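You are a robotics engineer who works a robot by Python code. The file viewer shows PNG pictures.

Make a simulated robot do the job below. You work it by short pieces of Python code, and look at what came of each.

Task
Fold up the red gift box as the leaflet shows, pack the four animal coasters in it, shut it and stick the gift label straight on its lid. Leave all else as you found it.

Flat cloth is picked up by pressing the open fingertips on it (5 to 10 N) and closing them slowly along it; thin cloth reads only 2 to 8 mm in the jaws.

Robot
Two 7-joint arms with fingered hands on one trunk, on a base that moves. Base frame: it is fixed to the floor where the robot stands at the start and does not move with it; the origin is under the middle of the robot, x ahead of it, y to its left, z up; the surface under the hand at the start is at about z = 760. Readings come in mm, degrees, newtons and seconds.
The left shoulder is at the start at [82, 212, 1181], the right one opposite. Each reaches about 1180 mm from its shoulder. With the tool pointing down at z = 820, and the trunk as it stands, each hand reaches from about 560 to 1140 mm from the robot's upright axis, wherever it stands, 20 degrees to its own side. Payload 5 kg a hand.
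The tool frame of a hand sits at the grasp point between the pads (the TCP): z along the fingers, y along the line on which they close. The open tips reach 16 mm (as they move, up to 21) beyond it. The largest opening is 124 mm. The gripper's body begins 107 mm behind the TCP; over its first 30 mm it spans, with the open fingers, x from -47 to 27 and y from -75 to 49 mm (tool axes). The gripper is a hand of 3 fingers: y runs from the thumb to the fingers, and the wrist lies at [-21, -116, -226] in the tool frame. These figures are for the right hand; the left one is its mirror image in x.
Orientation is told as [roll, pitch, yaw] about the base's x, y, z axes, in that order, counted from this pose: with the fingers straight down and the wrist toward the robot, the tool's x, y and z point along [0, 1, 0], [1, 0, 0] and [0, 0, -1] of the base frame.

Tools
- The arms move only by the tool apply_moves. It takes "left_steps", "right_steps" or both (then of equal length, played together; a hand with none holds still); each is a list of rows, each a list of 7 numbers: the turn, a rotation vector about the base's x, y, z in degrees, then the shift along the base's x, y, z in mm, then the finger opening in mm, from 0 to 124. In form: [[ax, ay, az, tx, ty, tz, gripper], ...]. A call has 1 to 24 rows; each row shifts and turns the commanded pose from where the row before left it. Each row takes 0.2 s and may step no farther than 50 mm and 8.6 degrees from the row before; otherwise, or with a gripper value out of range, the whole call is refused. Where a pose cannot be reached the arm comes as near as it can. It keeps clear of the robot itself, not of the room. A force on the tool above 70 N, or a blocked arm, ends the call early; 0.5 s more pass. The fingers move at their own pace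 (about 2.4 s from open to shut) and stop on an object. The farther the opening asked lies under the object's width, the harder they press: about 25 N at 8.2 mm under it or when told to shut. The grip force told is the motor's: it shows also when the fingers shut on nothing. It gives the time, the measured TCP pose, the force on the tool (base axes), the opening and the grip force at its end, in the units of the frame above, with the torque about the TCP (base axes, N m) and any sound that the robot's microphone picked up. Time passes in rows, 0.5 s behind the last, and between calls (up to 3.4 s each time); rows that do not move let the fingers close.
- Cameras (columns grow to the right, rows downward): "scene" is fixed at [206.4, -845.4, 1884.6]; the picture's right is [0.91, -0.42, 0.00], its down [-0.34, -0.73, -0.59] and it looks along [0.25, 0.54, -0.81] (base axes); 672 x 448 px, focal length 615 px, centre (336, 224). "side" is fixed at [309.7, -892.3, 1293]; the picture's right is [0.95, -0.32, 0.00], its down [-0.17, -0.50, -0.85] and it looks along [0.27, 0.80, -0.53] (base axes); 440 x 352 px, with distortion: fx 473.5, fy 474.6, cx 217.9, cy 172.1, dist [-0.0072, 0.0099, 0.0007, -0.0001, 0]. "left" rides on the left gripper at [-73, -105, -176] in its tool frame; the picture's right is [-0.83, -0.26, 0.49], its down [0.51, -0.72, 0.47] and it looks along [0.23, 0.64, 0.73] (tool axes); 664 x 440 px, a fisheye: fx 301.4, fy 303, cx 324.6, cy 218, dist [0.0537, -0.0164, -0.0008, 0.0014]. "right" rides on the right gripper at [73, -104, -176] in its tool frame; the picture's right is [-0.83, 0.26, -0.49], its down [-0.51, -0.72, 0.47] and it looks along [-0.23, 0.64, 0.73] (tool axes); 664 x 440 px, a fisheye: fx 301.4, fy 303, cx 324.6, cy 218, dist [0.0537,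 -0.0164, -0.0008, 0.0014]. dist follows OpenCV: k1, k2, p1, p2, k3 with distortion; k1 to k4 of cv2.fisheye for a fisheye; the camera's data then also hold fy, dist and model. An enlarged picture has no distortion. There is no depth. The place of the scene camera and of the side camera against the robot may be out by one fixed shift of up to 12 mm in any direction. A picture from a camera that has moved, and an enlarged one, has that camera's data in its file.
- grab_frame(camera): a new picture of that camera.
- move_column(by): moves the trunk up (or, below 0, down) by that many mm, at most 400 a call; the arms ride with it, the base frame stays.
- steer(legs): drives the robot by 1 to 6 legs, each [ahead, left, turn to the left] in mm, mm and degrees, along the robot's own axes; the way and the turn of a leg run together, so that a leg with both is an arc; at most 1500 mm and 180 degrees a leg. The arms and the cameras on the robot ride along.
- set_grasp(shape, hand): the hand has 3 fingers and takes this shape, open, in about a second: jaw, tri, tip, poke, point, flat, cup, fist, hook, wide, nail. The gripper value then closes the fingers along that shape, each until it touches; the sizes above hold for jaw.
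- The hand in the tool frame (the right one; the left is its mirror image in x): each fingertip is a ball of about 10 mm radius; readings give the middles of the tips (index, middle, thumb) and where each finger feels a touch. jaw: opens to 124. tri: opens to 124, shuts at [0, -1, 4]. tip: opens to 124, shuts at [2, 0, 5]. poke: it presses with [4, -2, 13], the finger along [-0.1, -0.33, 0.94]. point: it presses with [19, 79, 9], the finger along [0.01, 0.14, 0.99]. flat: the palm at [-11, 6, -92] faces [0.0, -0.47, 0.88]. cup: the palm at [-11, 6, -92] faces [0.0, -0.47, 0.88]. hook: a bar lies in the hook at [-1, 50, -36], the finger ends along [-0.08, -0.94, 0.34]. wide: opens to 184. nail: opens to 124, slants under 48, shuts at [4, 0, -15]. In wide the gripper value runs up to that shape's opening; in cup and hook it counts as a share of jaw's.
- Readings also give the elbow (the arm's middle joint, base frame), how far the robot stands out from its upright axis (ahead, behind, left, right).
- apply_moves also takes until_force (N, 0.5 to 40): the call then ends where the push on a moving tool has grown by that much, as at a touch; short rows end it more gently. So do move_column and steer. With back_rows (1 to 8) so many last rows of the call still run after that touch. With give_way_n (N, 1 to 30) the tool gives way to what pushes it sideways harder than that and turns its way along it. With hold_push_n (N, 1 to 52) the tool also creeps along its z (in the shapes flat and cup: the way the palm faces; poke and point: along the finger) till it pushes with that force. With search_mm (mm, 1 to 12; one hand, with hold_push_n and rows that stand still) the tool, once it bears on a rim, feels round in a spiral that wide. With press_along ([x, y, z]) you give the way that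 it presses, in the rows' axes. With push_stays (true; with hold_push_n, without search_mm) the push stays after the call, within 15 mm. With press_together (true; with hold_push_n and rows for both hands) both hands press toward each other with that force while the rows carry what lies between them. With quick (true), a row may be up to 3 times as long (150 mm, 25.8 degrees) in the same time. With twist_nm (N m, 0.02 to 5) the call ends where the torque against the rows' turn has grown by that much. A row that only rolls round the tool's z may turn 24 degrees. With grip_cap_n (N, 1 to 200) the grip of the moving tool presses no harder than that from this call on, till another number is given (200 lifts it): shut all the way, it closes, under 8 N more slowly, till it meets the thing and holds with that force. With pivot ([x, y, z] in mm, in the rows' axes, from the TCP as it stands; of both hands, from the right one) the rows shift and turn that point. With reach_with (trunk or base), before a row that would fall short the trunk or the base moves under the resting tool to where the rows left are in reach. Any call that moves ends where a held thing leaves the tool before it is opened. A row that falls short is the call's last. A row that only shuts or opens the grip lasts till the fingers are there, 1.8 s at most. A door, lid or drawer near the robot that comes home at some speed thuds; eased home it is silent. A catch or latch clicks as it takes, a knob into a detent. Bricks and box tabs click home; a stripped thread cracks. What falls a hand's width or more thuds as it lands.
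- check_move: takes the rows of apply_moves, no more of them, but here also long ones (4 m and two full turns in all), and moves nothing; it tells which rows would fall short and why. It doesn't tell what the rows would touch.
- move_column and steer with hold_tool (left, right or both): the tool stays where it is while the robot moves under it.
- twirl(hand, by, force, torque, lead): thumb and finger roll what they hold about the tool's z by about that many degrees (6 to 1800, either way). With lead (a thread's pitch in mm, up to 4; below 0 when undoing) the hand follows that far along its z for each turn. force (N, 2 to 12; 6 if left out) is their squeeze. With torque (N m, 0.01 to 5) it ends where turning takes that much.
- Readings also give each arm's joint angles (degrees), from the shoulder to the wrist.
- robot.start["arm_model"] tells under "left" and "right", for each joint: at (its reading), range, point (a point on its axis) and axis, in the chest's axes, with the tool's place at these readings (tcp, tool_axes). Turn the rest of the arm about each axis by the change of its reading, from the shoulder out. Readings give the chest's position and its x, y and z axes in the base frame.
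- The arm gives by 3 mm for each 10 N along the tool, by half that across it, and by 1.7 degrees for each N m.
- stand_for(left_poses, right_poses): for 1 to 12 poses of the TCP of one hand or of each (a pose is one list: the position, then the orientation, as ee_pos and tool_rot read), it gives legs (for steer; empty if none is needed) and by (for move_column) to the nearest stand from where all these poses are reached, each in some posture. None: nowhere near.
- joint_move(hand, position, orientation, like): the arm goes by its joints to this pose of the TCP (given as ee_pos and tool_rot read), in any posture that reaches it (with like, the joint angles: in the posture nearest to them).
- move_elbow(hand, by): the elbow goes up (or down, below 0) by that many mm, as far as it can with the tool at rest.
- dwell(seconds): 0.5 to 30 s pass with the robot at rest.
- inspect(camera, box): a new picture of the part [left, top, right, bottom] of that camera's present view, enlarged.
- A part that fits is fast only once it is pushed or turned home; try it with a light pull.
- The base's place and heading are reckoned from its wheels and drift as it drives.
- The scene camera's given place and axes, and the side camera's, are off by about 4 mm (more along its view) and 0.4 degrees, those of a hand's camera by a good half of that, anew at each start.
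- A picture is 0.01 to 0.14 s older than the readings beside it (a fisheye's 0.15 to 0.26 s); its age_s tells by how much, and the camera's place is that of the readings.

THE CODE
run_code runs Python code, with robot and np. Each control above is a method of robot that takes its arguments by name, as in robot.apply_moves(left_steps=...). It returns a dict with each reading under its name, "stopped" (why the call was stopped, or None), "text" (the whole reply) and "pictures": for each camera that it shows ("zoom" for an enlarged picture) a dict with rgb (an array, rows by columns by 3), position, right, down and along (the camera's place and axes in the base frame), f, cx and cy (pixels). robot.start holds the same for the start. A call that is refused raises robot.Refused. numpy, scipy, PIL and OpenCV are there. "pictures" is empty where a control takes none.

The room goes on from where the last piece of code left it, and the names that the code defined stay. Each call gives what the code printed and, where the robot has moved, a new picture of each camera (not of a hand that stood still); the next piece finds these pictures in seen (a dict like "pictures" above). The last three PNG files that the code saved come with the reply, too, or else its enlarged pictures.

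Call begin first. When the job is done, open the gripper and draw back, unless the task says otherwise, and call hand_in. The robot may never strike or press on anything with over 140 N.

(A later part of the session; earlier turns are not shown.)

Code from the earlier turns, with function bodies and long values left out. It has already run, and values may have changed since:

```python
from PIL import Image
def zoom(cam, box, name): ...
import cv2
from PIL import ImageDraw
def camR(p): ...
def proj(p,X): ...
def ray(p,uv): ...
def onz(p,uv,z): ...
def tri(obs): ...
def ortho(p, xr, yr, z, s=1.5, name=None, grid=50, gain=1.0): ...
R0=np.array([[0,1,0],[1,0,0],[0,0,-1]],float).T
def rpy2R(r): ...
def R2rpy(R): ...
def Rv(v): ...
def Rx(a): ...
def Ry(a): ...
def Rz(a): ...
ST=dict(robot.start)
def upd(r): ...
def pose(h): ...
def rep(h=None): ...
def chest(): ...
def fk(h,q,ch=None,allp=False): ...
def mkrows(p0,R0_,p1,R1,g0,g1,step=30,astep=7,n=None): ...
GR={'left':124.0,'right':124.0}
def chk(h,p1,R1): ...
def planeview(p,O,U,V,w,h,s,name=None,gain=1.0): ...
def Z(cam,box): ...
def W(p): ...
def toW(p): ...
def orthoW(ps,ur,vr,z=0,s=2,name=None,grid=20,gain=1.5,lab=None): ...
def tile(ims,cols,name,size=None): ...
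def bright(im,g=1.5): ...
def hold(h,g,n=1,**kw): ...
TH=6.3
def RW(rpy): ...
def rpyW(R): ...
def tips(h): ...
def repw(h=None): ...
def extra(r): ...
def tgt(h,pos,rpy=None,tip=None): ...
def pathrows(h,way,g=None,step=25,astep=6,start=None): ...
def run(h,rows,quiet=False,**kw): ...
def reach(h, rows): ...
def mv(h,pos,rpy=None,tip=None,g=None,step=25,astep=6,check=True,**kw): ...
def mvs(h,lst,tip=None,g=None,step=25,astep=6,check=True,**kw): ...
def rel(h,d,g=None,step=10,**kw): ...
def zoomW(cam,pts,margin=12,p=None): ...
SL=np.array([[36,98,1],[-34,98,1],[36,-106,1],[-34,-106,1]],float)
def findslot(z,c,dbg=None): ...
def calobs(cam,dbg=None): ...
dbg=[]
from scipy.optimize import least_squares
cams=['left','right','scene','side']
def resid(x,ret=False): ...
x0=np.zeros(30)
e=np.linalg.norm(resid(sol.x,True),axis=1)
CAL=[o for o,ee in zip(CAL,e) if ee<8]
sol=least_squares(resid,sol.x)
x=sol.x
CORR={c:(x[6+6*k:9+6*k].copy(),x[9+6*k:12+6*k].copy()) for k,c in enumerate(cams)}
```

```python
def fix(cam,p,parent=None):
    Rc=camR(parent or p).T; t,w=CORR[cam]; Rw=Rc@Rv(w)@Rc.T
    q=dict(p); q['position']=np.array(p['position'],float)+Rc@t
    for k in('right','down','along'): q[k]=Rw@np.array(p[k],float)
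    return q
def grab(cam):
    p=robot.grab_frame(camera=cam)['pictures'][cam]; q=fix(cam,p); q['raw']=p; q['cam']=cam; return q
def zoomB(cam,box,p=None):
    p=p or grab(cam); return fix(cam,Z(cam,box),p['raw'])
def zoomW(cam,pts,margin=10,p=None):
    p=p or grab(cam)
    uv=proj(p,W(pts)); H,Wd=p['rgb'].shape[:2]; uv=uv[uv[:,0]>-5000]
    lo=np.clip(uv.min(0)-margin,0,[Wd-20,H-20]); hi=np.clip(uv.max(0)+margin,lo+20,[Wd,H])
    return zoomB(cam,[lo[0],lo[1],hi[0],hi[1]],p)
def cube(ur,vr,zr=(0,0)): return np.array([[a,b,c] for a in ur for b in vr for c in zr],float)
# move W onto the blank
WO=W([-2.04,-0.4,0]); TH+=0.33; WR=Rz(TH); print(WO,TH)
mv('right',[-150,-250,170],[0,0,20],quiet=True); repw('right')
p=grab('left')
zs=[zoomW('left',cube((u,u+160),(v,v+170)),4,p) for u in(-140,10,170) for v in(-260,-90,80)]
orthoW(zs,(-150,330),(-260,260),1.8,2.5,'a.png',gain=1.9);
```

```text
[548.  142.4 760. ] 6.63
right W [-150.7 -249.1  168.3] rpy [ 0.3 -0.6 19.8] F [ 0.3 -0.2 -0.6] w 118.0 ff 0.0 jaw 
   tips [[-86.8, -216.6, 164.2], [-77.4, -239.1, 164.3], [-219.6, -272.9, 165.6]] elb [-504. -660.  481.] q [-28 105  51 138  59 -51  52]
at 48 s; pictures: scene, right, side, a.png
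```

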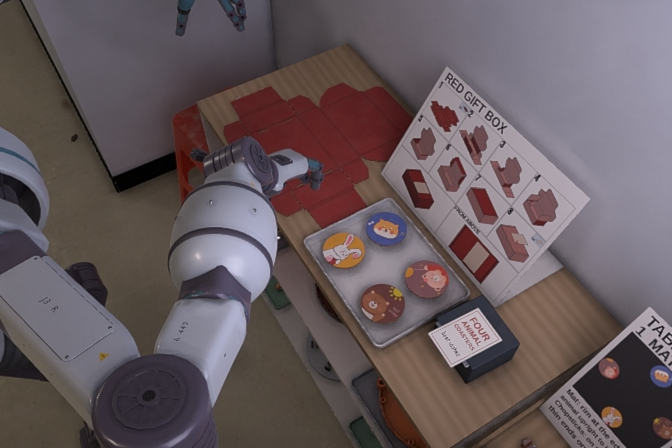

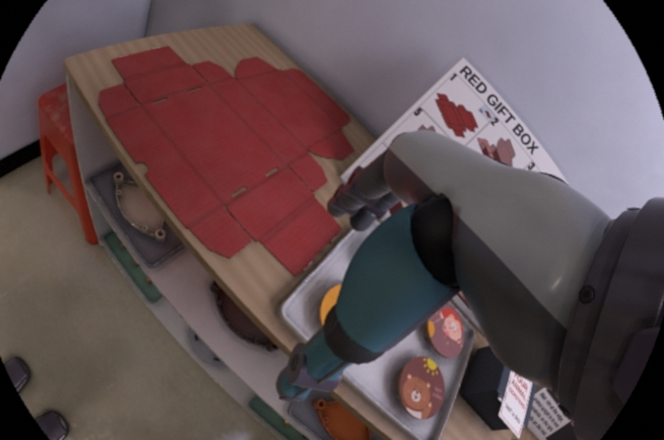

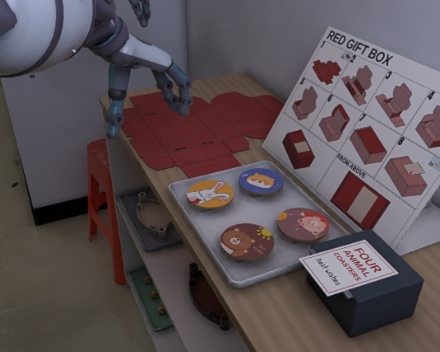

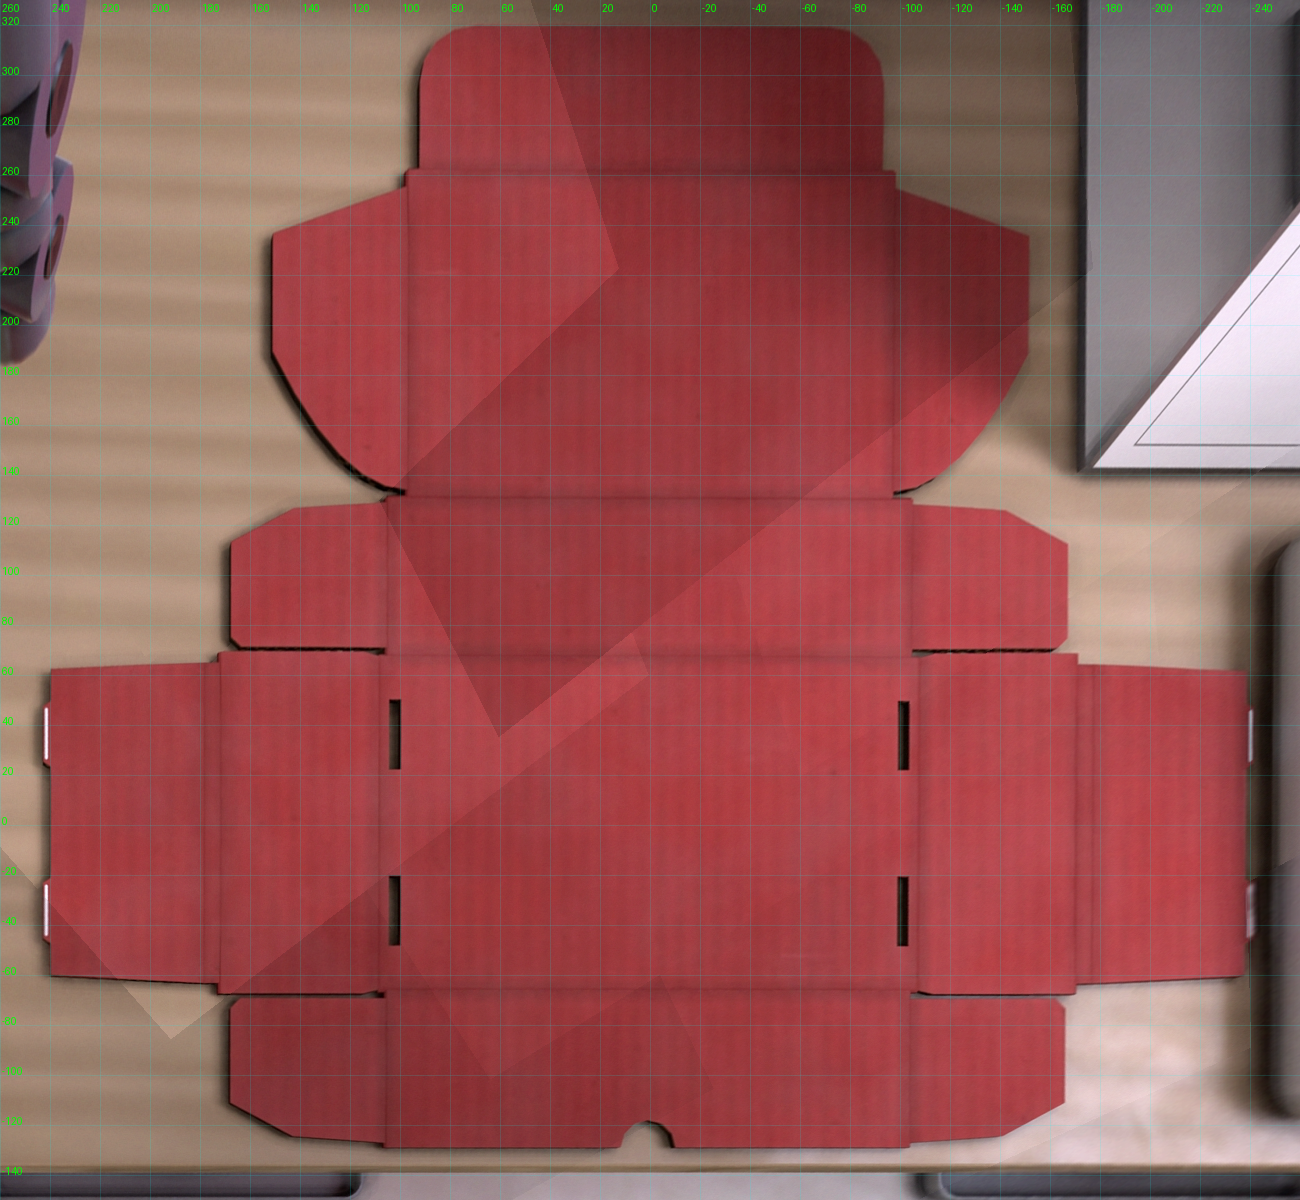

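```python
BOX=dict(u=0.,v=0.,a=0.,F=0.,B=0.,L=0.,T=0.,eFL=0.,eFR=0.,eBL=0.,eBR=0.,SL=0.,SR=0.,sL=0.,sR=0.,iL=0.,iR=0.,dL=0.,dR=0.)
def H4(R=np.eye(3),t=(0,0,0)):
    M=np.eye(4); M[:3,:3]=R; M[:3,3]=t; return M
def hinge(pt,ax,ang):
    R=Rv(np.array(ax,float)*ang); pt=np.array(pt,float); return H4(R,pt-R@pt)
def app(M,P): P=np.asarray(P,float); return P@M[:3,:3].T+M[:3,3]
def frames(b):
    T={}; T['base']=H4(Rz(b['a']),[b['u'],b['v'],1.0])
    T['F']=T['base']@hinge([-66.7,0,0],[0,1,0],b['F']); T['B']=T['base']@hinge([66.7,0,0],[0,-1,0],b['B'])
    T['L']=T['B']@hinge([130,0,0],[0,-1,0],b['L']); T['T']=T['L']@hinge([261,0,0],[0,-1,0],b['T'])
    for n,s in(('L',1),('R',-1)):
        T['eF'+n]=T['F']@hinge([0,105*s,0],[s,0,0],b['eF'+n]); T['eB'+n]=T['B']@hinge([0,105*s,0],[s,0,0],b['eB'+n])
        T['S'+n]=T['base']@hinge([0,107.8*s,0],[s,0,0],b['S'+n]); T['s'+n]=T['S'+n]@hinge([0,171.5*s,0],[s,0,0],b['s'+n]); T['i'+n]=T['s'+n]@hinge([0,177.5*s,0],[s,0,0],b['i'+n])
        T['d'+n]=T['L']@hinge([0,97.6*s,0],[s,0,0],b['d'+n])
    return T
POLY={'base':[(-66.7,-107.8),(66.7,-107.8),(66.7,107.8),(-66.7,107.8)],
 'F':[(-66.7,105),(-129.7,105),(-129.7,10.5),(-122,7.5),(-119,0),(-122,-7.5),(-129.7,-10.5),(-129.7,-105),(-66.7,-105)],
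 'B':[(66.7,105),(130,105),(130,-105),(66.7,-105)],'L':[(130,97.6),(261,97.6),(261,-97.6),(130,-97.6)],
 'T':[(261,93),(297,93),(308,90),(316,82),(319,71),(319,-71),(316,-82),(308,-90),(297,-93),(261,-93)]}
for n,s in(('L',1),('R',-1)):
    ear=[(69.3,105),(69.3,162),(74,167),(111.5,167),(125,142),(128,105)]
    POLY['eB'+n]=[(a,b*s) for a,b in ear]; POLY['eF'+n]=[(-a,b*s) for a,b in ear]
    POLY['S'+n]=[(-68,107.8*s),(-68,171.5*s),(68,171.5*s),(68,107.8*s)]; POLY['s'+n]=[(-64.5,171.5*s),(-64.5,177.5*s),(64.5,177.5*s),(64.5,171.5*s)]
    POLY['i'+n]=[(-64.3,177.5*s),(-61.3,239*s),(61.3,239*s),(64.3,177.5*s)]
    POLY['d'+n]=[(a,b*s) for a,b in[(132,97.6),(134,106),(140,116),(150,127),(166,139),(188,151.3),(235,151.3),(254,97.6)]]
def polys(b):
    T=frames(b); return {k:app(T[k],np.c_[np.array(POLY[k],float),np.zeros(len(POLY[k]))]) for k in POLY}
def bpt(panel,a,c,h=0,b=None): return app(frames(b or BOX)[panel],[a,c,h])
def overlay(p,b=None,g=1.7,keys=None,marks=None,col=(0,255,0,150)):
    I=Image.fromarray(bright(p['rgb'],g)); D=ImageDraw.Draw(I,'RGBA')
    if b is not False:
      for k,P in polys(b or BOX).items():
        if keys and k not in keys: continue
        Q=np.concatenate([np.linspace(P[i],P[(i+1)%len(P)],8) for i in range(len(P))]); uv=proj(p,W(Q))
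        if (uv>-5000).all(): D.line([tuple(a) for a in uv],fill=col,width=1)
    if marks is not None:
        for m in marks:
            a=proj(p,W(m)); D.ellipse([a[0]-3,a[1]-3,a[0]+3,a[1]+3],outline=(255,255,0,255))
    return I
def look(cams=('left','right'),region=None,b=None,name='a.png',g=1.8,keys=None,size=None,marks=None):
    global LK
    if region is None: region=np.concatenate(list(polys(BOX).values()))
    LK={c:zoomW(c,region) for c in cams}
    tile([overlay(LK[c],b,g,keys,marks) for c in cams],min(2,len(cams)),name,size)
mv('left',[4,60,130],[0,0,-70],quiet=True); mv('left',[4,0,30],[0.8,0,-90],quiet=True)
r=rel('left',[0,0,-11],step=3,quiet=True)
r=run('left',[[0,0,0,0,0,0,124]]*5,hold_push_n=8); repw('left')
r=rel('left',[-45,30,0],step=4,hold_push_n=8); repw('left')
BOX.update(u=-45,v=30)
look(('right','side'))
```

```text
* {'left_mean force': [-0.09, 1.18, 5.86], 'left_touch': [None, [10.4, 73.9, 14.6], [-0.1, -73.0, 12.3]], 'right_mean force': [-0.19, 0.31, -0.04], "left joints allow a turn about the tool's z of": [150.0, -160.0]}
left W [ 5.8 -0.5 17.3] rpy [  1.   -1.3 -89.8] F [-0.9  1.4  7.9] w 123.6 ff 0.2 jaw 
   tips [[-3.3, -71.9, 14.6], [20.8, -70.4, 13.5], [5.2, 71.5, 13.0]] elb [-288.  423.  149.] q [ 79  30 -51  94  78 -75 -42]
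  * {'left_touch': [None, [8.8, 73.7, 16.4], [-1.9, -72.2, 12.4]], "left joints allow a turn about the tool's z of": [150.0, -120.0]}
left W [-38.8  28.6  17.9] rpy [  1.2  -1.3 -89.6] F [ 1.1 -0.8  8.4] w 114.5 ff 0.0 jaw 
   tips [[-47.5, -42.7, 15.1], [-23.5, -41.2, 14.2], [-39.4, 96.8, 13.2]] elb [-321.  466.  144.] q [ 75  35 -49 102  79 -74 -40]
at 59 s; pictures: scene, left, side, a.png
```

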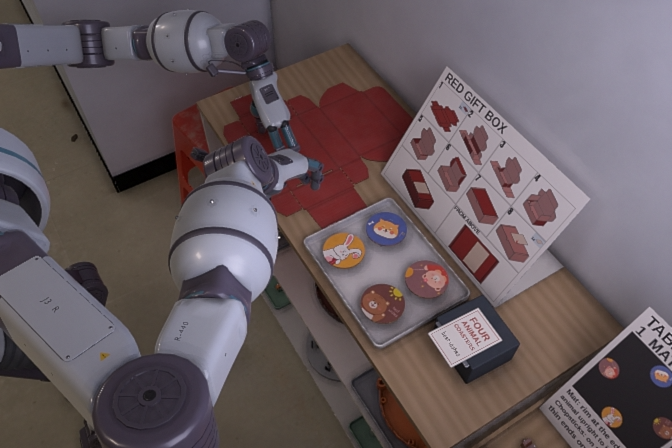

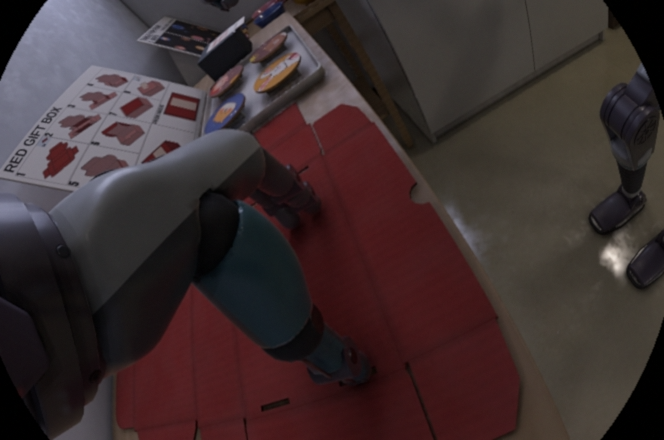

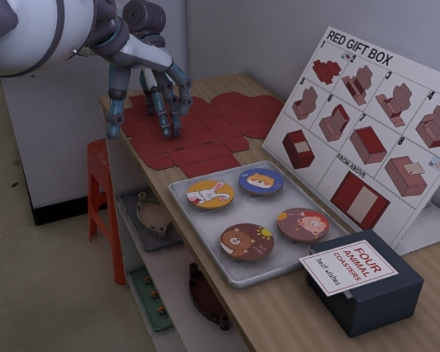

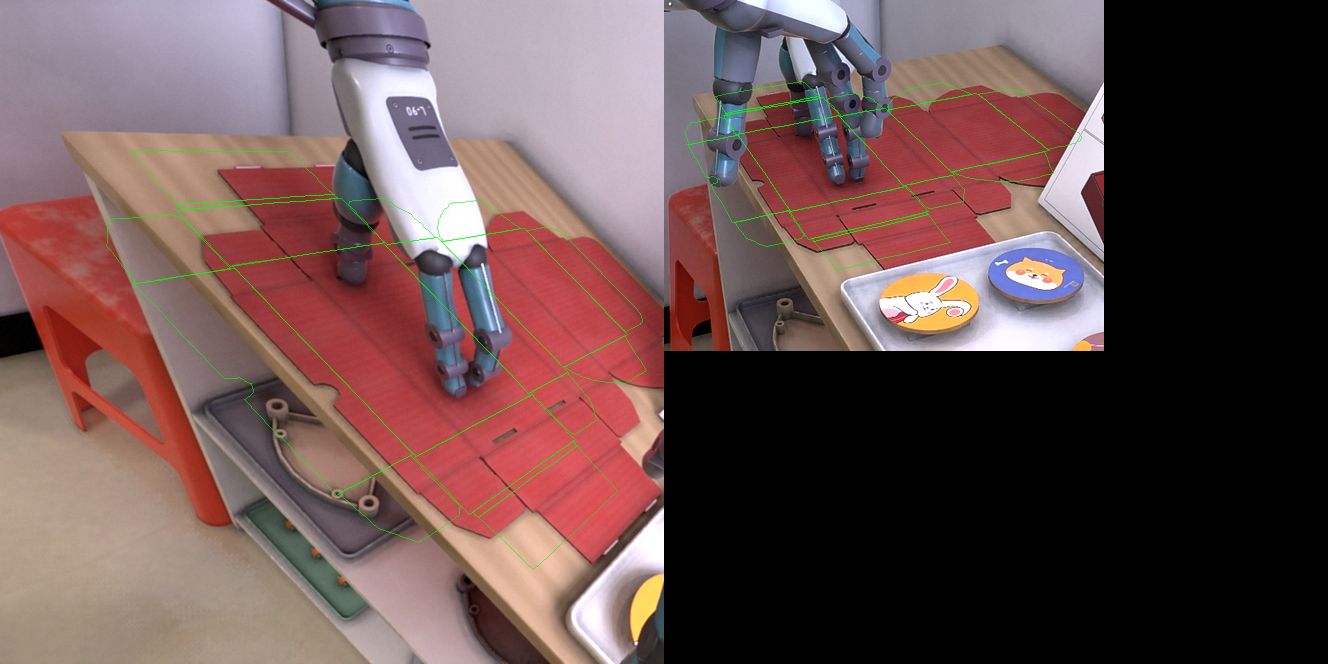

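```python
BOX.update(u=0,v=0)
rel('left',[0,0,30],quiet=True)
upd(robot.set_grasp(shape='wide',hand='left')); print(ST['left_fingertips'],ST['left_gripper_width'])
for g in (184,170,150):
    hold('left',g,2); print(g,ST['left_fingertips'],ST['left_gripper_width'])
hold('left',175,2)
mv('left',[10,0,25],[0,0,-90],quiet=True); repw('left')
T=tips('left'); tile([overlay(zoomW(c,cube((-20,40),(-130,130),(0,130))),False) for c in ('right','scene')],2,'a.png')
```

```text
[[-9.6, 99.9, -17.9], [14.6, 97.1, -14.6], [-1.9, -103.7, -17.8]] 181.3
184 [[-9.1, 100.8, -18.3], [15.7, 102.0, -18.5], [0.0, -103.1, -18.4]] 184.0
170 [[-8.5, 93.9, -12.2], [15.0, 94.6, -12.2], [-0.1, -94.7, -12.5]] 170.4
150 [[-8.2, 83.2, -3.1], [15.5, 84.6, -2.5], [-0.4, -85.1, -5.7]] 150.8
left W [11.3  1.2 25.1] rpy [  0.    0.3 -89.8] F [ 0.6 -0.4 -0.8] w 174.1 ff 0.0 wide 
   tips [[4.3, -95.7, 39.7], [27.5, -95.9, 37.6], [11.4, 98.7, 41.1]] elb [-277.  415.  154.] q [ 80  29 -51  93  78 -77 -41]
at 68 s; pictures: scene, left, side, a.png
```

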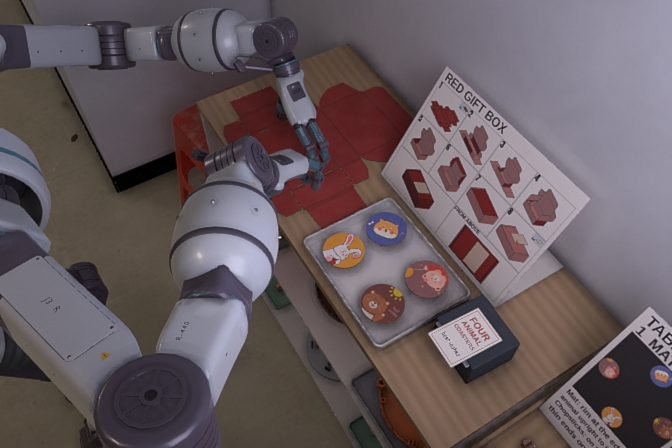

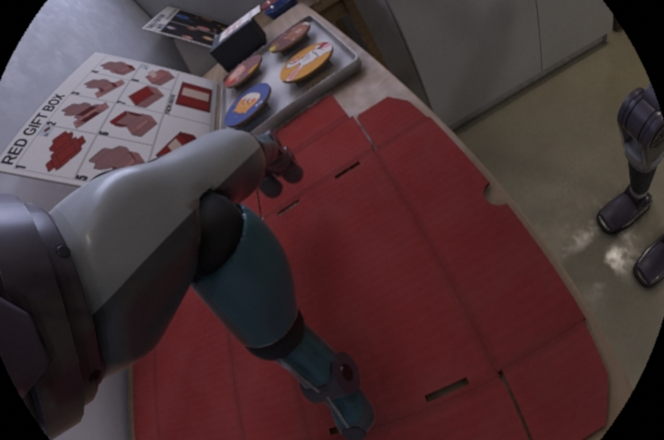

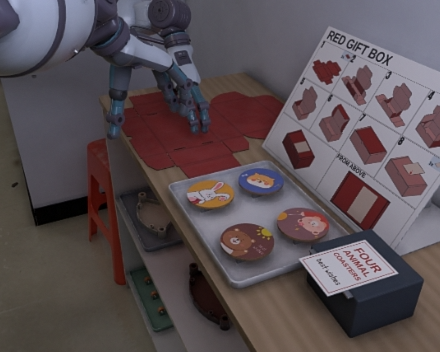

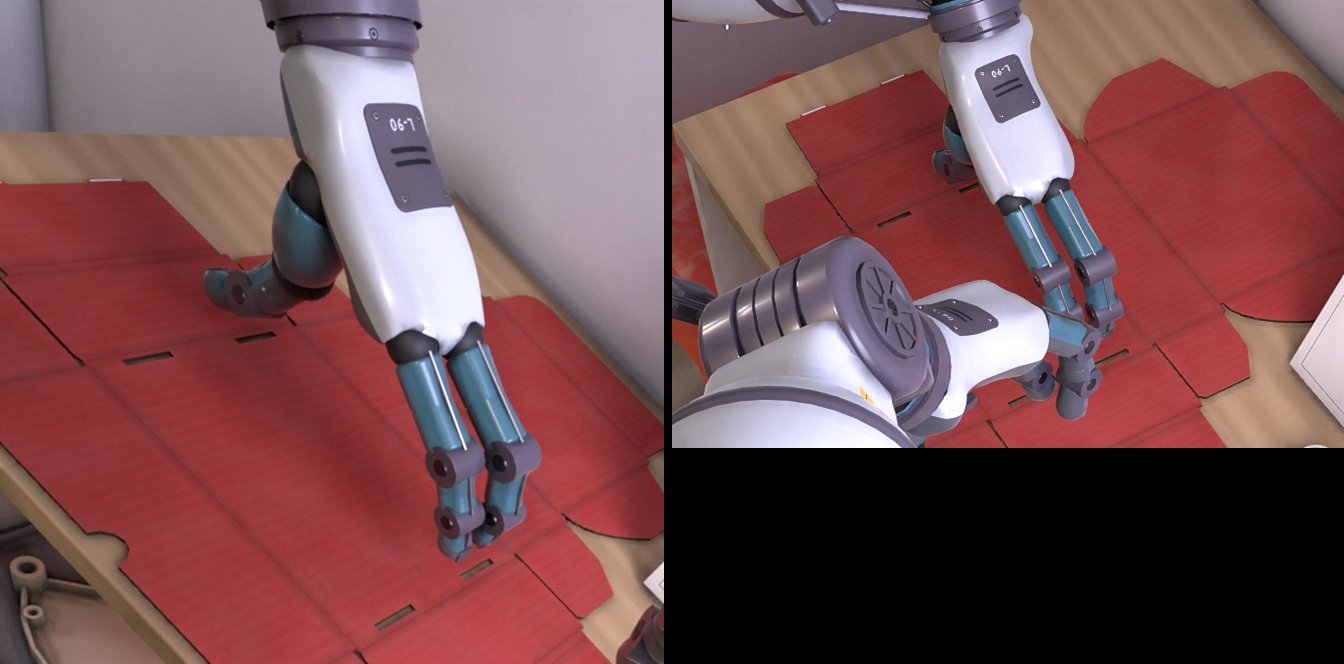

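```python
T=tips('left')
ims=[overlay(zoomW('right',T[0]+cube((-25,40),(-25,25),(-20,40)),3),False,2.2),overlay(zoomW('right',T[2]+cube((-25,25),(-25,25),(-20,40)),3),False,2.2),overlay(zoomW('left',T[2]+cube((-25,25),(-25,25),(-20,40)),3),False,2.2)]
tile(ims,3,'a.png',(500,500))
hold('left',184,2)
rel('left',[0,0,-24],step=4,quiet=True,until_force=3)
r=run('left',[[0,0,0,0,0,0,184]]*5,hold_push_n=5); repw('left')
r=rel('left',[-8,5,0],step=2,hold_push_n=5); repw('left')
```

```text
* {'left_mean force': [0.23, 0.32, 1.35], 'left_touch': [None, [11.1, 106.9, -8.1], [0.4, -102.6, -9.8]], 'right_mean force': [-0.03, -0.03, -0.02], "left joints allow a turn about the tool's z of": [140.0, -130.0]}
left W [11.1 -1.2 -5.8] rpy [  0.4  -0.2 -89.9] F [0.6 1.  3. ] w 183.5 ff 0.0 wide 
   tips [[2.6, -102.3, 13.6], [27.1, -103.0, 13.7], [11.1, 102.4, 13.9]] elb [-284.  420.  140.] q [ 78  29 -51  92  77 -75 -44]
  * {'left_touch': [None, [10.4, 107.9, -9.7], [0.6, -104.6, -9.7]], "left joints allow a turn about the tool's z of": [150.0, -130.0]}
left W [ 3.2  1.2 -6.3] rpy [  0.4  -0.4 -89.7] F [ 1.2 -1.2  4.7] w 183.7 ff 0.0 wide 
   tips [[-4.9, -99.9, 13.4], [17.9, -101.2, 13.8], [3.8, 105.1, 12.8]] elb [-292.  422.  140.] q [ 77  30 -51  93  77 -75 -43]
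at 74 s; pictures: scene, left, side, a.png
```

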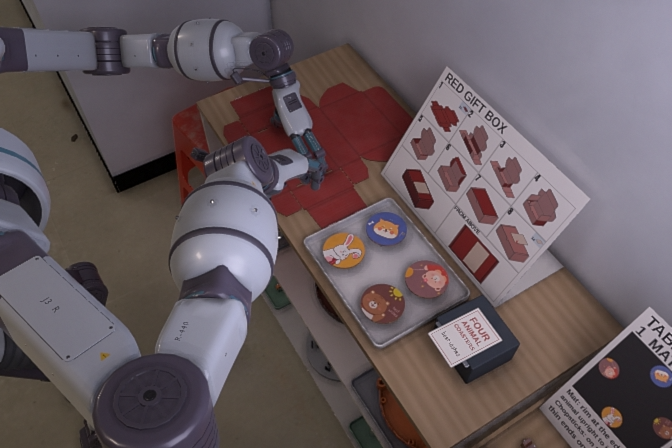

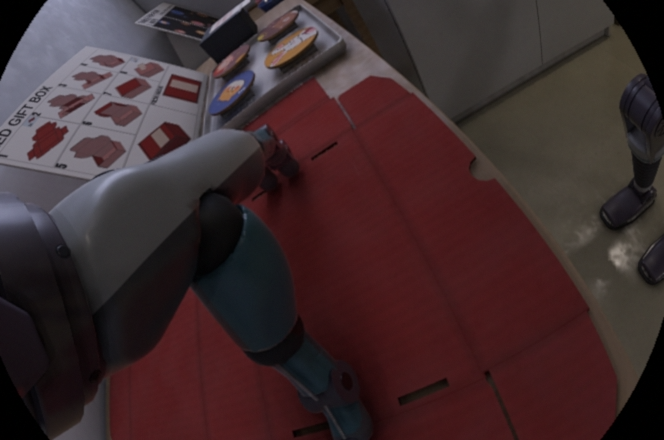

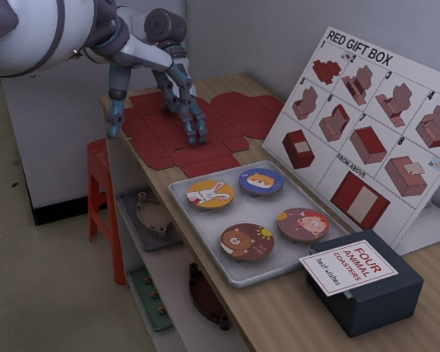

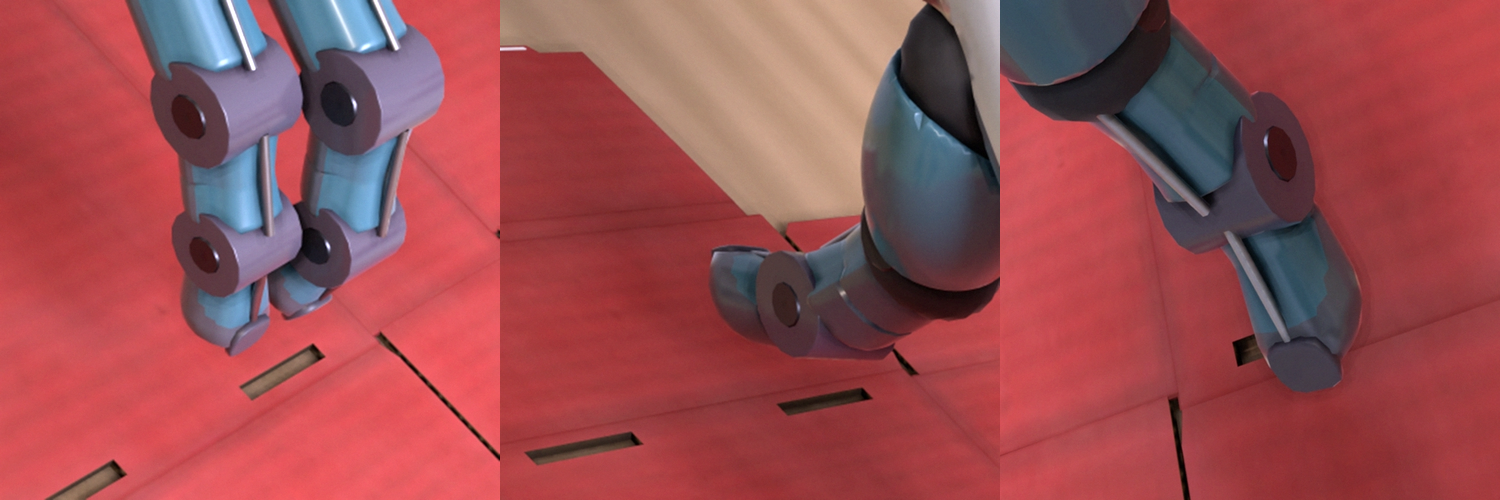

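```python
rel('left',[0,0,60],quiet=True,step=15)
mv('left',[0,110,70],[0,0,-90],quiet=True)
upd(robot.set_grasp(shape='flat',hand='left')); print(ST['left_fingertips'],ST['left_gripper_width']); repw('left')
tile([overlay(zoomW(c,cube((-40,60),(-50,250),(0,200))),False) for c in ('right','scene')],2,'a.png')
```

```text
[[-15.5, 117.8, -30.3], [14.7, 130.9, -24.7], [-65.2, 63.0, -58.0]] 119.0
left W [ -2.  109.7  70.5] rpy [ -0.2   0.2 -90. ] F [ 0.8 -0.4 -0.3] w 119.0 ff 0.1 flat 
   tips [[-17.4, -8.2, 100.4], [12.8, -21.3, 94.7], [-67.0, 46.5, 128.5]] elb [-313.  489.  179.] q [ 78  39 -44  98  86 -82 -45]
at 77 s; pictures: scene, left, side, a.png
```

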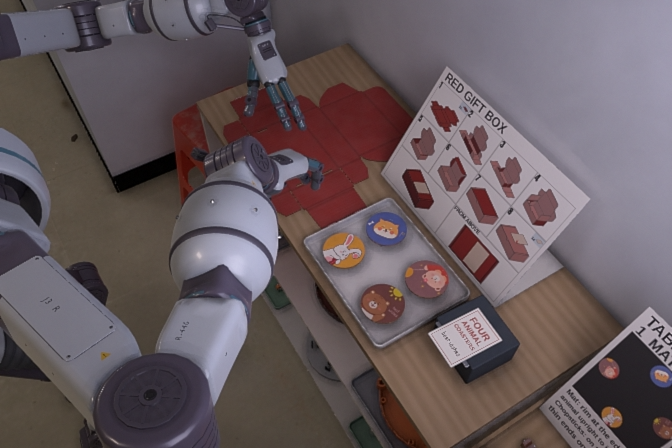

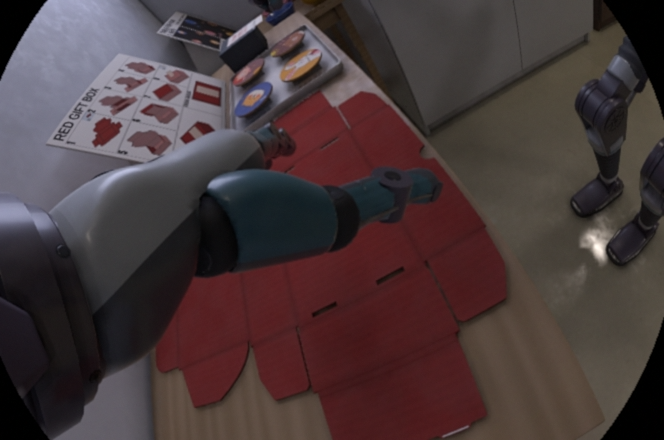

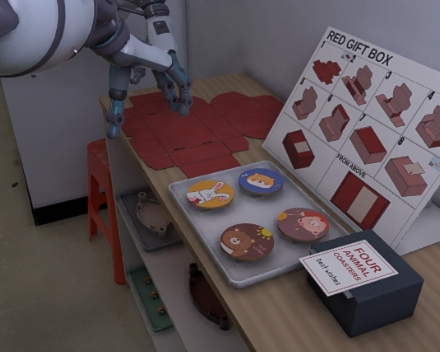

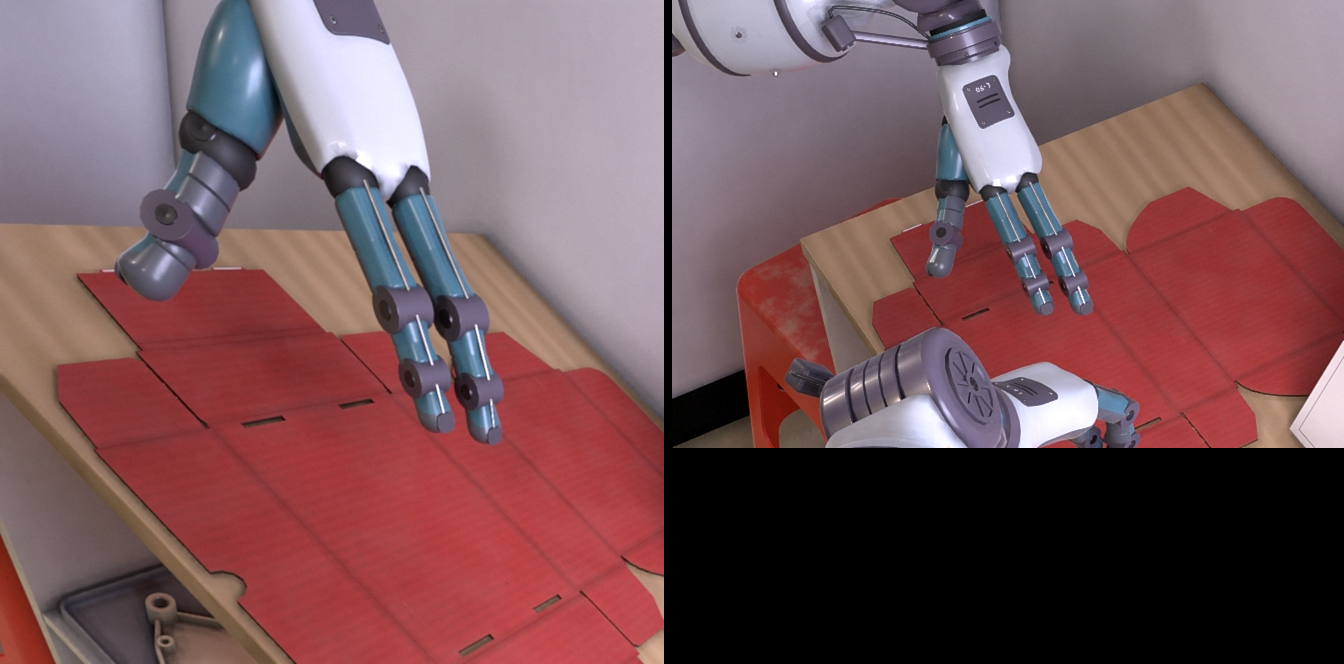

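```python
def RWm(M): return WR@M@R0
FT=np.array(ST['left_fingertips']); TIPF=(FT[0]+FT[1])/2
Rf=RWm(Ry(-10)@Rz(-90))
mv('left',[35,0,40],Rf,tip=TIPF,quiet=True); repw('left')
rel('left',[0,0,-35],step=3,quiet=True,until_force=2); repw('left')
r=run('left',[[0,0,0,0,0,0,GR['left']]]*6,hold_push_n=5,press_along=[0,0,-1]); repw('left')
r=rel('left',[-20,13,0],step=3,hold_push_n=5,press_along=[0,0,-1]); repw('left')
BOX.update(u=-20,v=13)
look(('left','right'))
```

```text
Traceback (most recent call last):
  File "code23", line 5, in <module>
    mv('left',[35,0,40],Rf,tip=TIPF,quiet=True); repw('left')
    ~~^^^^^^^^^^^^^^^^^^^^^^^^^^^^^^^^^^^^^^^^^
  File "code12", line 47, in mv
    ok,t=reach(h,rows)
         ~~~~~^^^^^^^^
  File "code12", line 42, in reach
    r=robot.check_move(**{h+'_steps':rows}); ok='every row is in reach' in r['text']
Refused: 184.0 is not a number from 0 to 124
at 77 s; pictures: none, as the robot has not moved
```

```python
def shape(h,s):
    upd(robot.set_grasp(shape=s,hand=h)); GR[h]={'poke':0.,'point':0.,'wide':184.,'fist':0.}.get(s,124.)
GR['left']=124.
mv('left',[35,0,40],Rf,tip=TIPF,quiet=True); repw('left')
rel('left',[0,0,-35],step=3,quiet=True,until_force=2); repw('left')
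r=run('left',[[0,0,0,0,0,0,GR['left']]]*6,hold_push_n=5,press_along=[0,0,-1]); repw('left')
r=rel('left',[-20,13,0],step=3,hold_push_n=5,press_along=[0,0,-1]); repw('left')
BOX.update(u=-20,v=13)
look(('left','right'))
```

```text
left W [ 42.2 124.3  10.5] rpy [  9.7  -0.2 -90.1] F [ 0.2 -0.2  0.6] w 119.0 ff 0.0 flat 
   tips [[21.4, 5.4, 38.4], [52.6, -6.6, 37.1], [-18.6, 55.6, 59.0]] elb [-330.  492.  160.] q [ 75  39 -45  95  80 -72 -55]
left W [ 40.7 124.2 -15.6] rpy [  9.8  -0.4 -90.1] F [-0.3  0.6  0.6] w 0.1 ff 0.1 flat 
   tips [[19.4, 5.3, 13.2], [51.0, -6.6, 11.5], [-20.2, 55.6, 33.0]] elb [-340.  490.  153.] q [ 73  39 -45  94  79 -70 -57]
STOPPED stopped in row 12 (left hand): the force on the tool changed by as much as was asked; the commanded pose now lies on the row's line, as far along as the tool got
  * {'left_mean force': [0.19, 0.54, 3.07], 'left_touch': [[-17.9, 119.4, -23.1], [14.1, 132.0, -17.1], None], 'right_mean force': [-0.17, 0.04, 0.01], "left joints allow a turn about the tool's z of": [140.0, -200.0]}
left W [ 41.1 123.1 -17.9] rpy [ 10.   -0.9 -90.1] F [-0.1  0.8  3.5] w 118.9 ff 0.1 flat 
   tips [[19.6, 4.5, 11.8], [50.4, -8.0, 11.7], [-20.0, 55.0, 31.1]] elb [-341.  493.  146.] q [ 73  39 -45  94  80 -70 -57]
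  * {'left_touch': [[-17.5, 118.0, -22.4], [14.5, 130.7, -16.4], None], "left joints allow a turn about the tool's z of": [150.0, -200.0]}
left W [ 23.1 134.7 -18. ] rpy [ 10.1  -1.5 -89.7] F [ 2.  -2.   4.2] w 118.9 ff 0.2 flat 
   tips [[2.8, 16.9, 10.9], [34.3, 4.2, 11.8], [-37.6, 66.6, 31.6]] elb [-359.  507.  149.] q [ 70  41 -44  97  80 -69 -57]
at 85 s; pictures: scene, left, side, a.png
```

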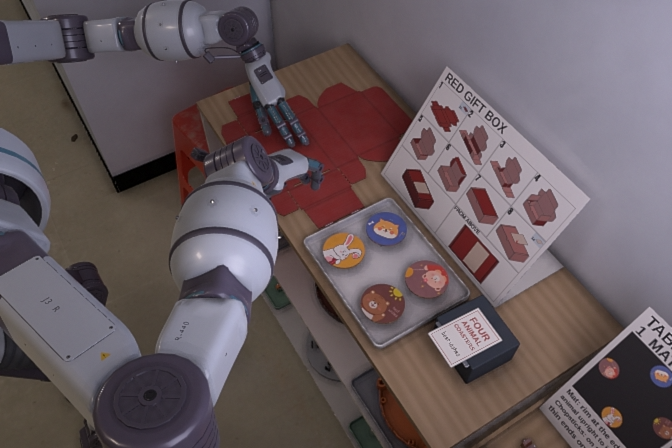

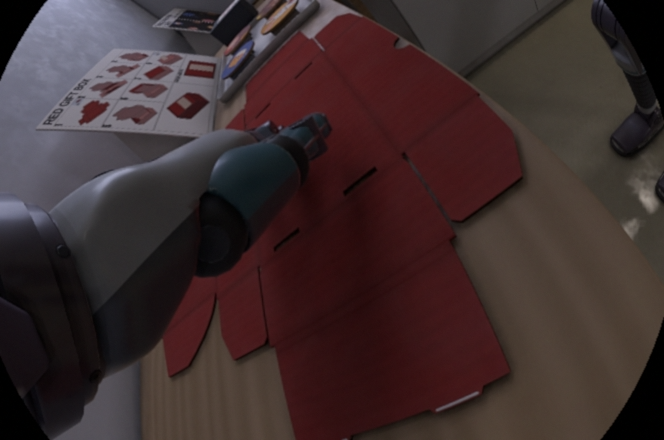

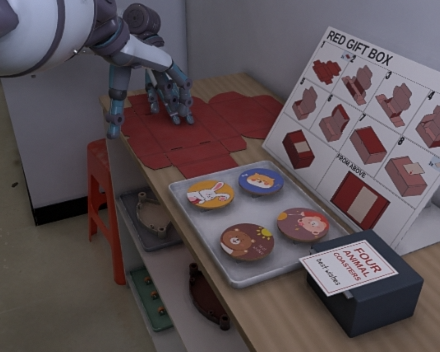

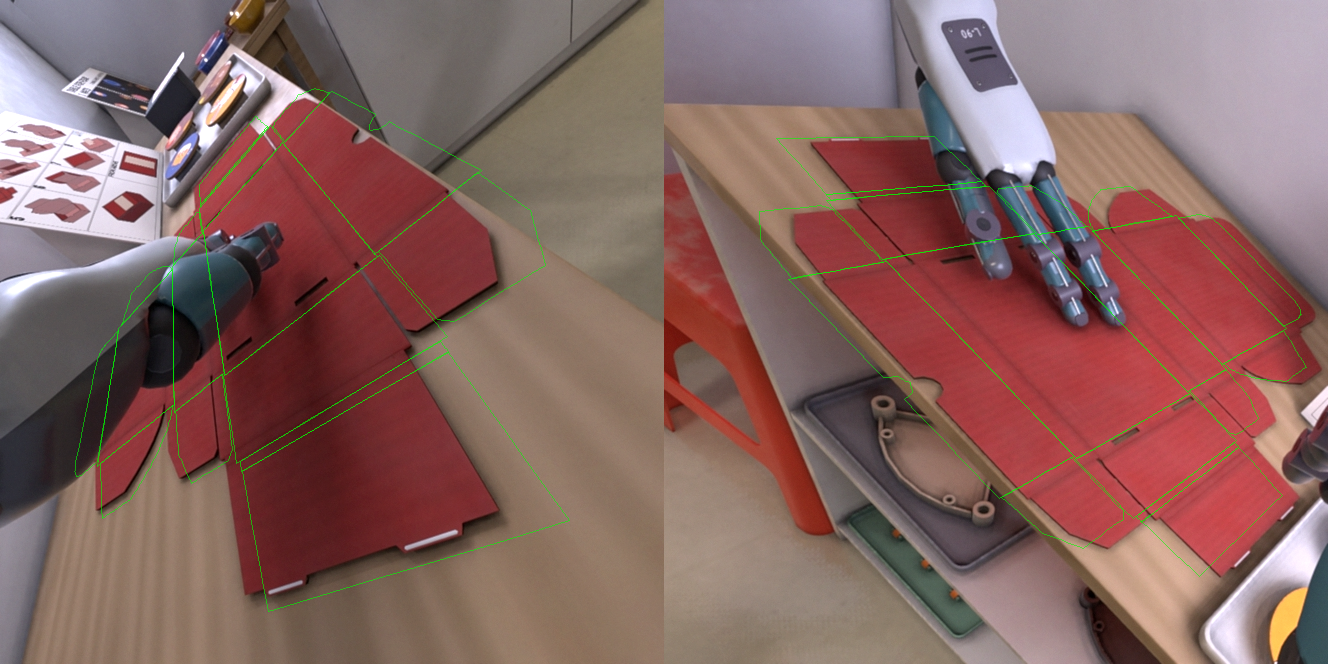

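```python
ims=[overlay(zoomB('left',[400,330,530,440]),False,2.5),overlay(zoomB('left',[150,280,280,390]),False,2.5)]
r=run('left',[[0,0,0,0,0,0,GR['left']]]*6,hold_push_n=12,press_along=[0,0,-1]); repw('left')
r=rel('left',[-15,10,0],step=2,hold_push_n=12,press_along=[0,0,-1]); repw('left')
ims.append(orthoW(zoomW('right',cube((-150,100),(-260,100))),(-160,100),(-260,60),1.8,2,gain=1.7))
tile(ims,3,'a.png')
```

```text
* {'left_mean force': [2.59, 0.04, 8.4], 'left_touch': [[-17.2, 118.7, -24.0], [13.9, 131.5, -17.1], None], 'right_mean force': [0.09, -0.03, -0.21], "left joints allow a turn about the tool's z of": [150.0, -200.0]}
left W [ 23.  135.9 -21.5] rpy [ 10.   -2.5 -89.6] F [ 2.4  1.3 10.6] w 0.0 ff 0.1 flat 
   tips [[3.4, 18.0, 12.0], [34.3, 5.3, 11.7], [-37.5, 68.6, 29.4]] elb [-362.  507.  146.] q [ 70  41 -43  96  81 -68 -58]
  * {'left_touch': [[-18.3, 118.2, -24.1], [13.7, 129.7, -17.3], None], "left joints allow a turn about the tool's z of": [150.0, -200.0]}
left W [  6.6 142.8 -22.3] rpy [ 10.1  -3.  -89.4] F [ 2.4 -0.9 10.9] w 119.0 ff 0.1 flat 
   tips [[-16.0, 26.2, 12.6], [18.2, 13.5, 10.0], [-53.8, 75.8, 29.1]] elb [-376.  521.  146.] q [ 68  43 -43  99  81 -67 -57]
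at 89 s; pictures: scene, left, side, a.png
```

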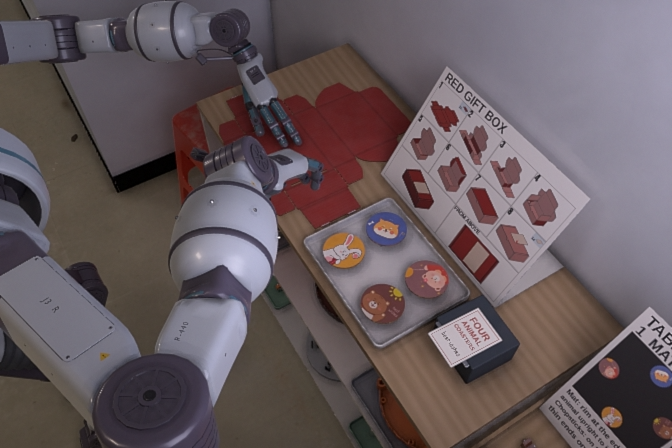

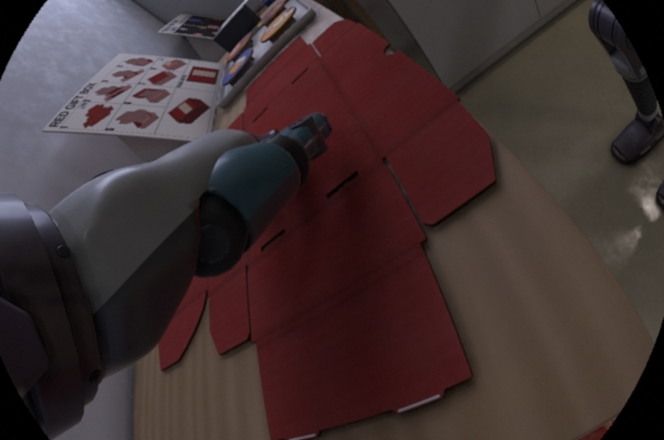

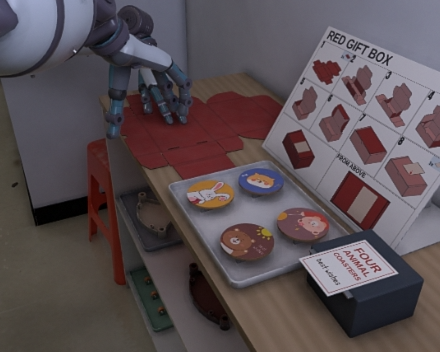

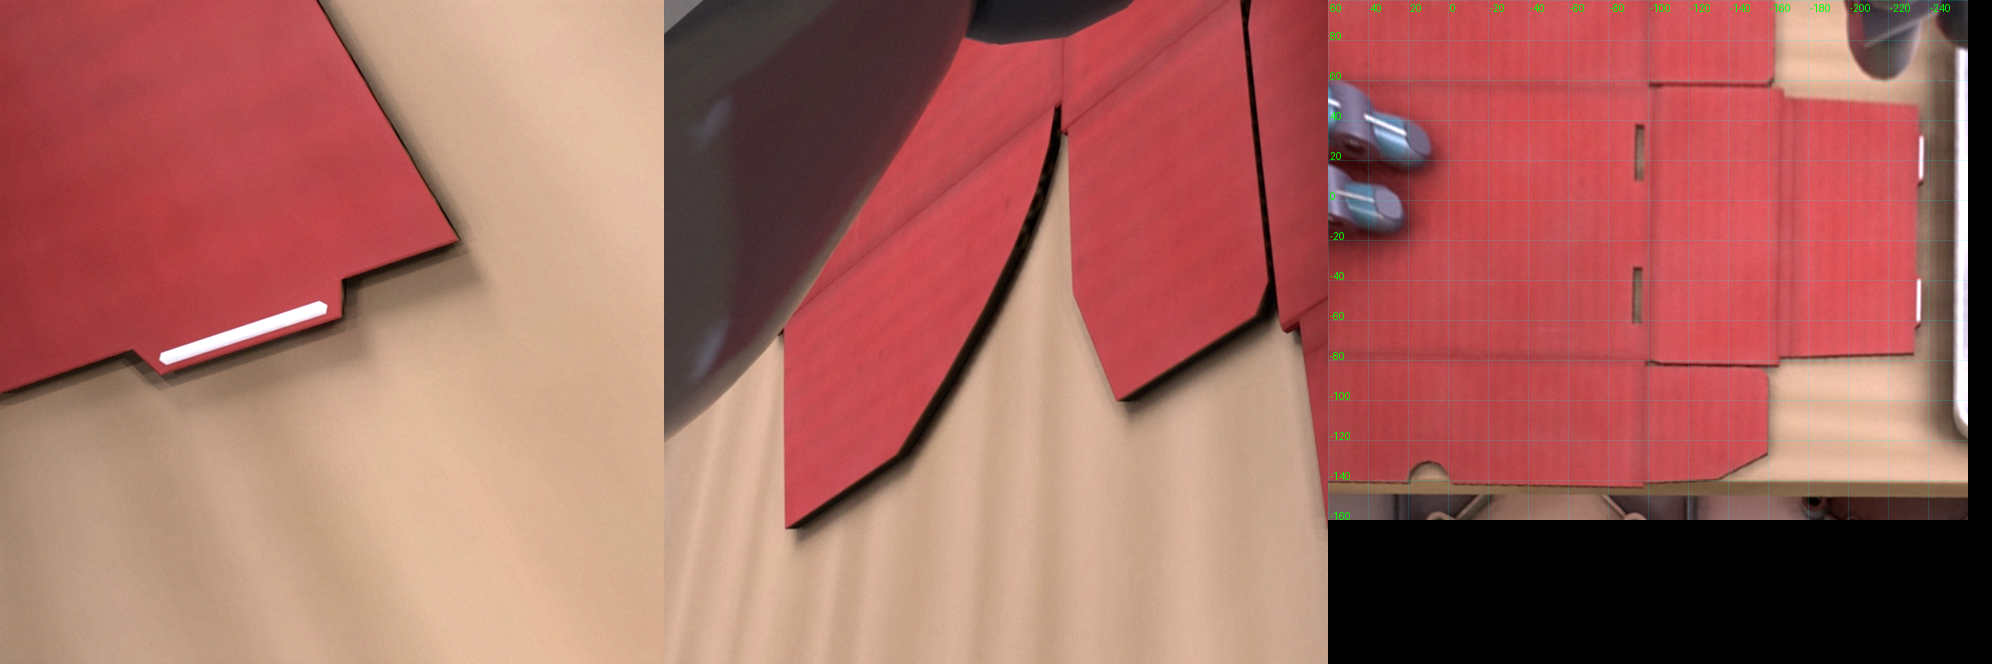

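```python
def slotfit(cam,b=None,upd_=True,rng=(30,18)):
    b=b or BOX; p=grab(cam); Ls=np.array([[35.4,102.3],[-35.4,102.3],[35.4,-102.3],[-35.4,-102.3]]); A=[];Bq=[]
    H,Wd=p['rgb'].shape[:2]
    for l in Ls:
        c=bpt('base',l[0],l[1],0.8,b); uv=proj(p,W(c))
        if not(10<uv[0]<Wd-10 and 10<uv[1]<H-10): continue
        z=zoomW(cam,[c+[a,d,0] for a in(-32,32) for d in(-20,20)],4,p); q=findslot(z,c)
        if q is not None: A.append(l); Bq.append(q[:2])
    if len(A)<2: print(cam,'slots found',len(A),Bq); return None
    A=np.array(A);Bq=np.array(Bq); a0=A-A.mean(0); b0=Bq-Bq.mean(0)
    ang=np.degrees(np.arctan2((a0[:,0]*b0[:,1]-a0[:,1]*b0[:,0]).sum(),(a0*b0).sum())); t=Bq.mean(0)-Rz(ang)[:2,:2]@A.mean(0)
    res=np.abs(A@Rz(ang)[:2,:2].T+t-Bq).max()
    print(cam,'n',len(A),'box',t,round(ang,2),'res',round(res,1))
    if upd_ and res<3: BOX.update(u=float(t[0]),v=float(t[1]),a=float(ang))
    return t,ang
BOX.update(u=-11,v=8)
rel('left',[0,0,25],quiet=True); slotfit('right')
mv('left',[80,-10,25],Rf,tip=TIPF,quiet=True)
rel('left',[0,0,-20],step=3,quiet=True,until_force=3)
r=run('left',[[0,0,0,0,0,0,GR['left']]]*6,hold_push_n=15,press_along=[0,0,-1],quiet=True); repw('left')
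for k in range(2):
    r=rel('left',[-20,12,0],step=2,hold_push_n=15,press_along=[0,0,-1],quiet=True); repw('left')
    BOX['u']-=10; BOX['v']+=5; slotfit('right')
look(('right',))
```

```text
right n 2 box [-10.    7.8] -0.93 res 0.4
left W [ 84.7 112.1 -23.8] rpy [ 10.2  -2.8 -90.1] F [-0.5  0.2 13. ] w 118.8 ff 0.1 flat 
   tips [[63.9, -5.5, 8.8], [96.4, -18.8, 10.0], [23.4, 45.6, 27.2]] elb [-312.  457.  141.] q [ 75  34 -44  85  80 -70 -62]
left W [ 66.1 122.2 -23.4] rpy [ 10.1  -3.4 -88.8] F [ 4.9 -2.8 17. ] w 0.1 ff 0.0 flat 
   tips [[46.1, 4.4, 10.0], [78.5, -6.9, 10.2], [6.5, 54.9, 28.4]] elb [-332.  477.  142.] q [ 73  36 -43  89  81 -69 -60]
right n 4 box [-17.3  13.7] -1.18 res 1.0
left W [ 47.1 135.  -23.3] rpy [ 10.1  -3.2 -88.7] F [ 6.7 -3.9 15.3] w 118.9 ff 0.1 flat 
   tips [[28.8, 17.3, 9.7], [58.8, 5.7, 10.2], [-12.5, 67.4, 28.3]] elb [-349.  494.  138.] q [ 71  39 -42  92  81 -69 -60]
right n 3 box [-32.1  22. ] -1.23 res 0.9
at 101 s; pictures: scene, left, side, a.png
```

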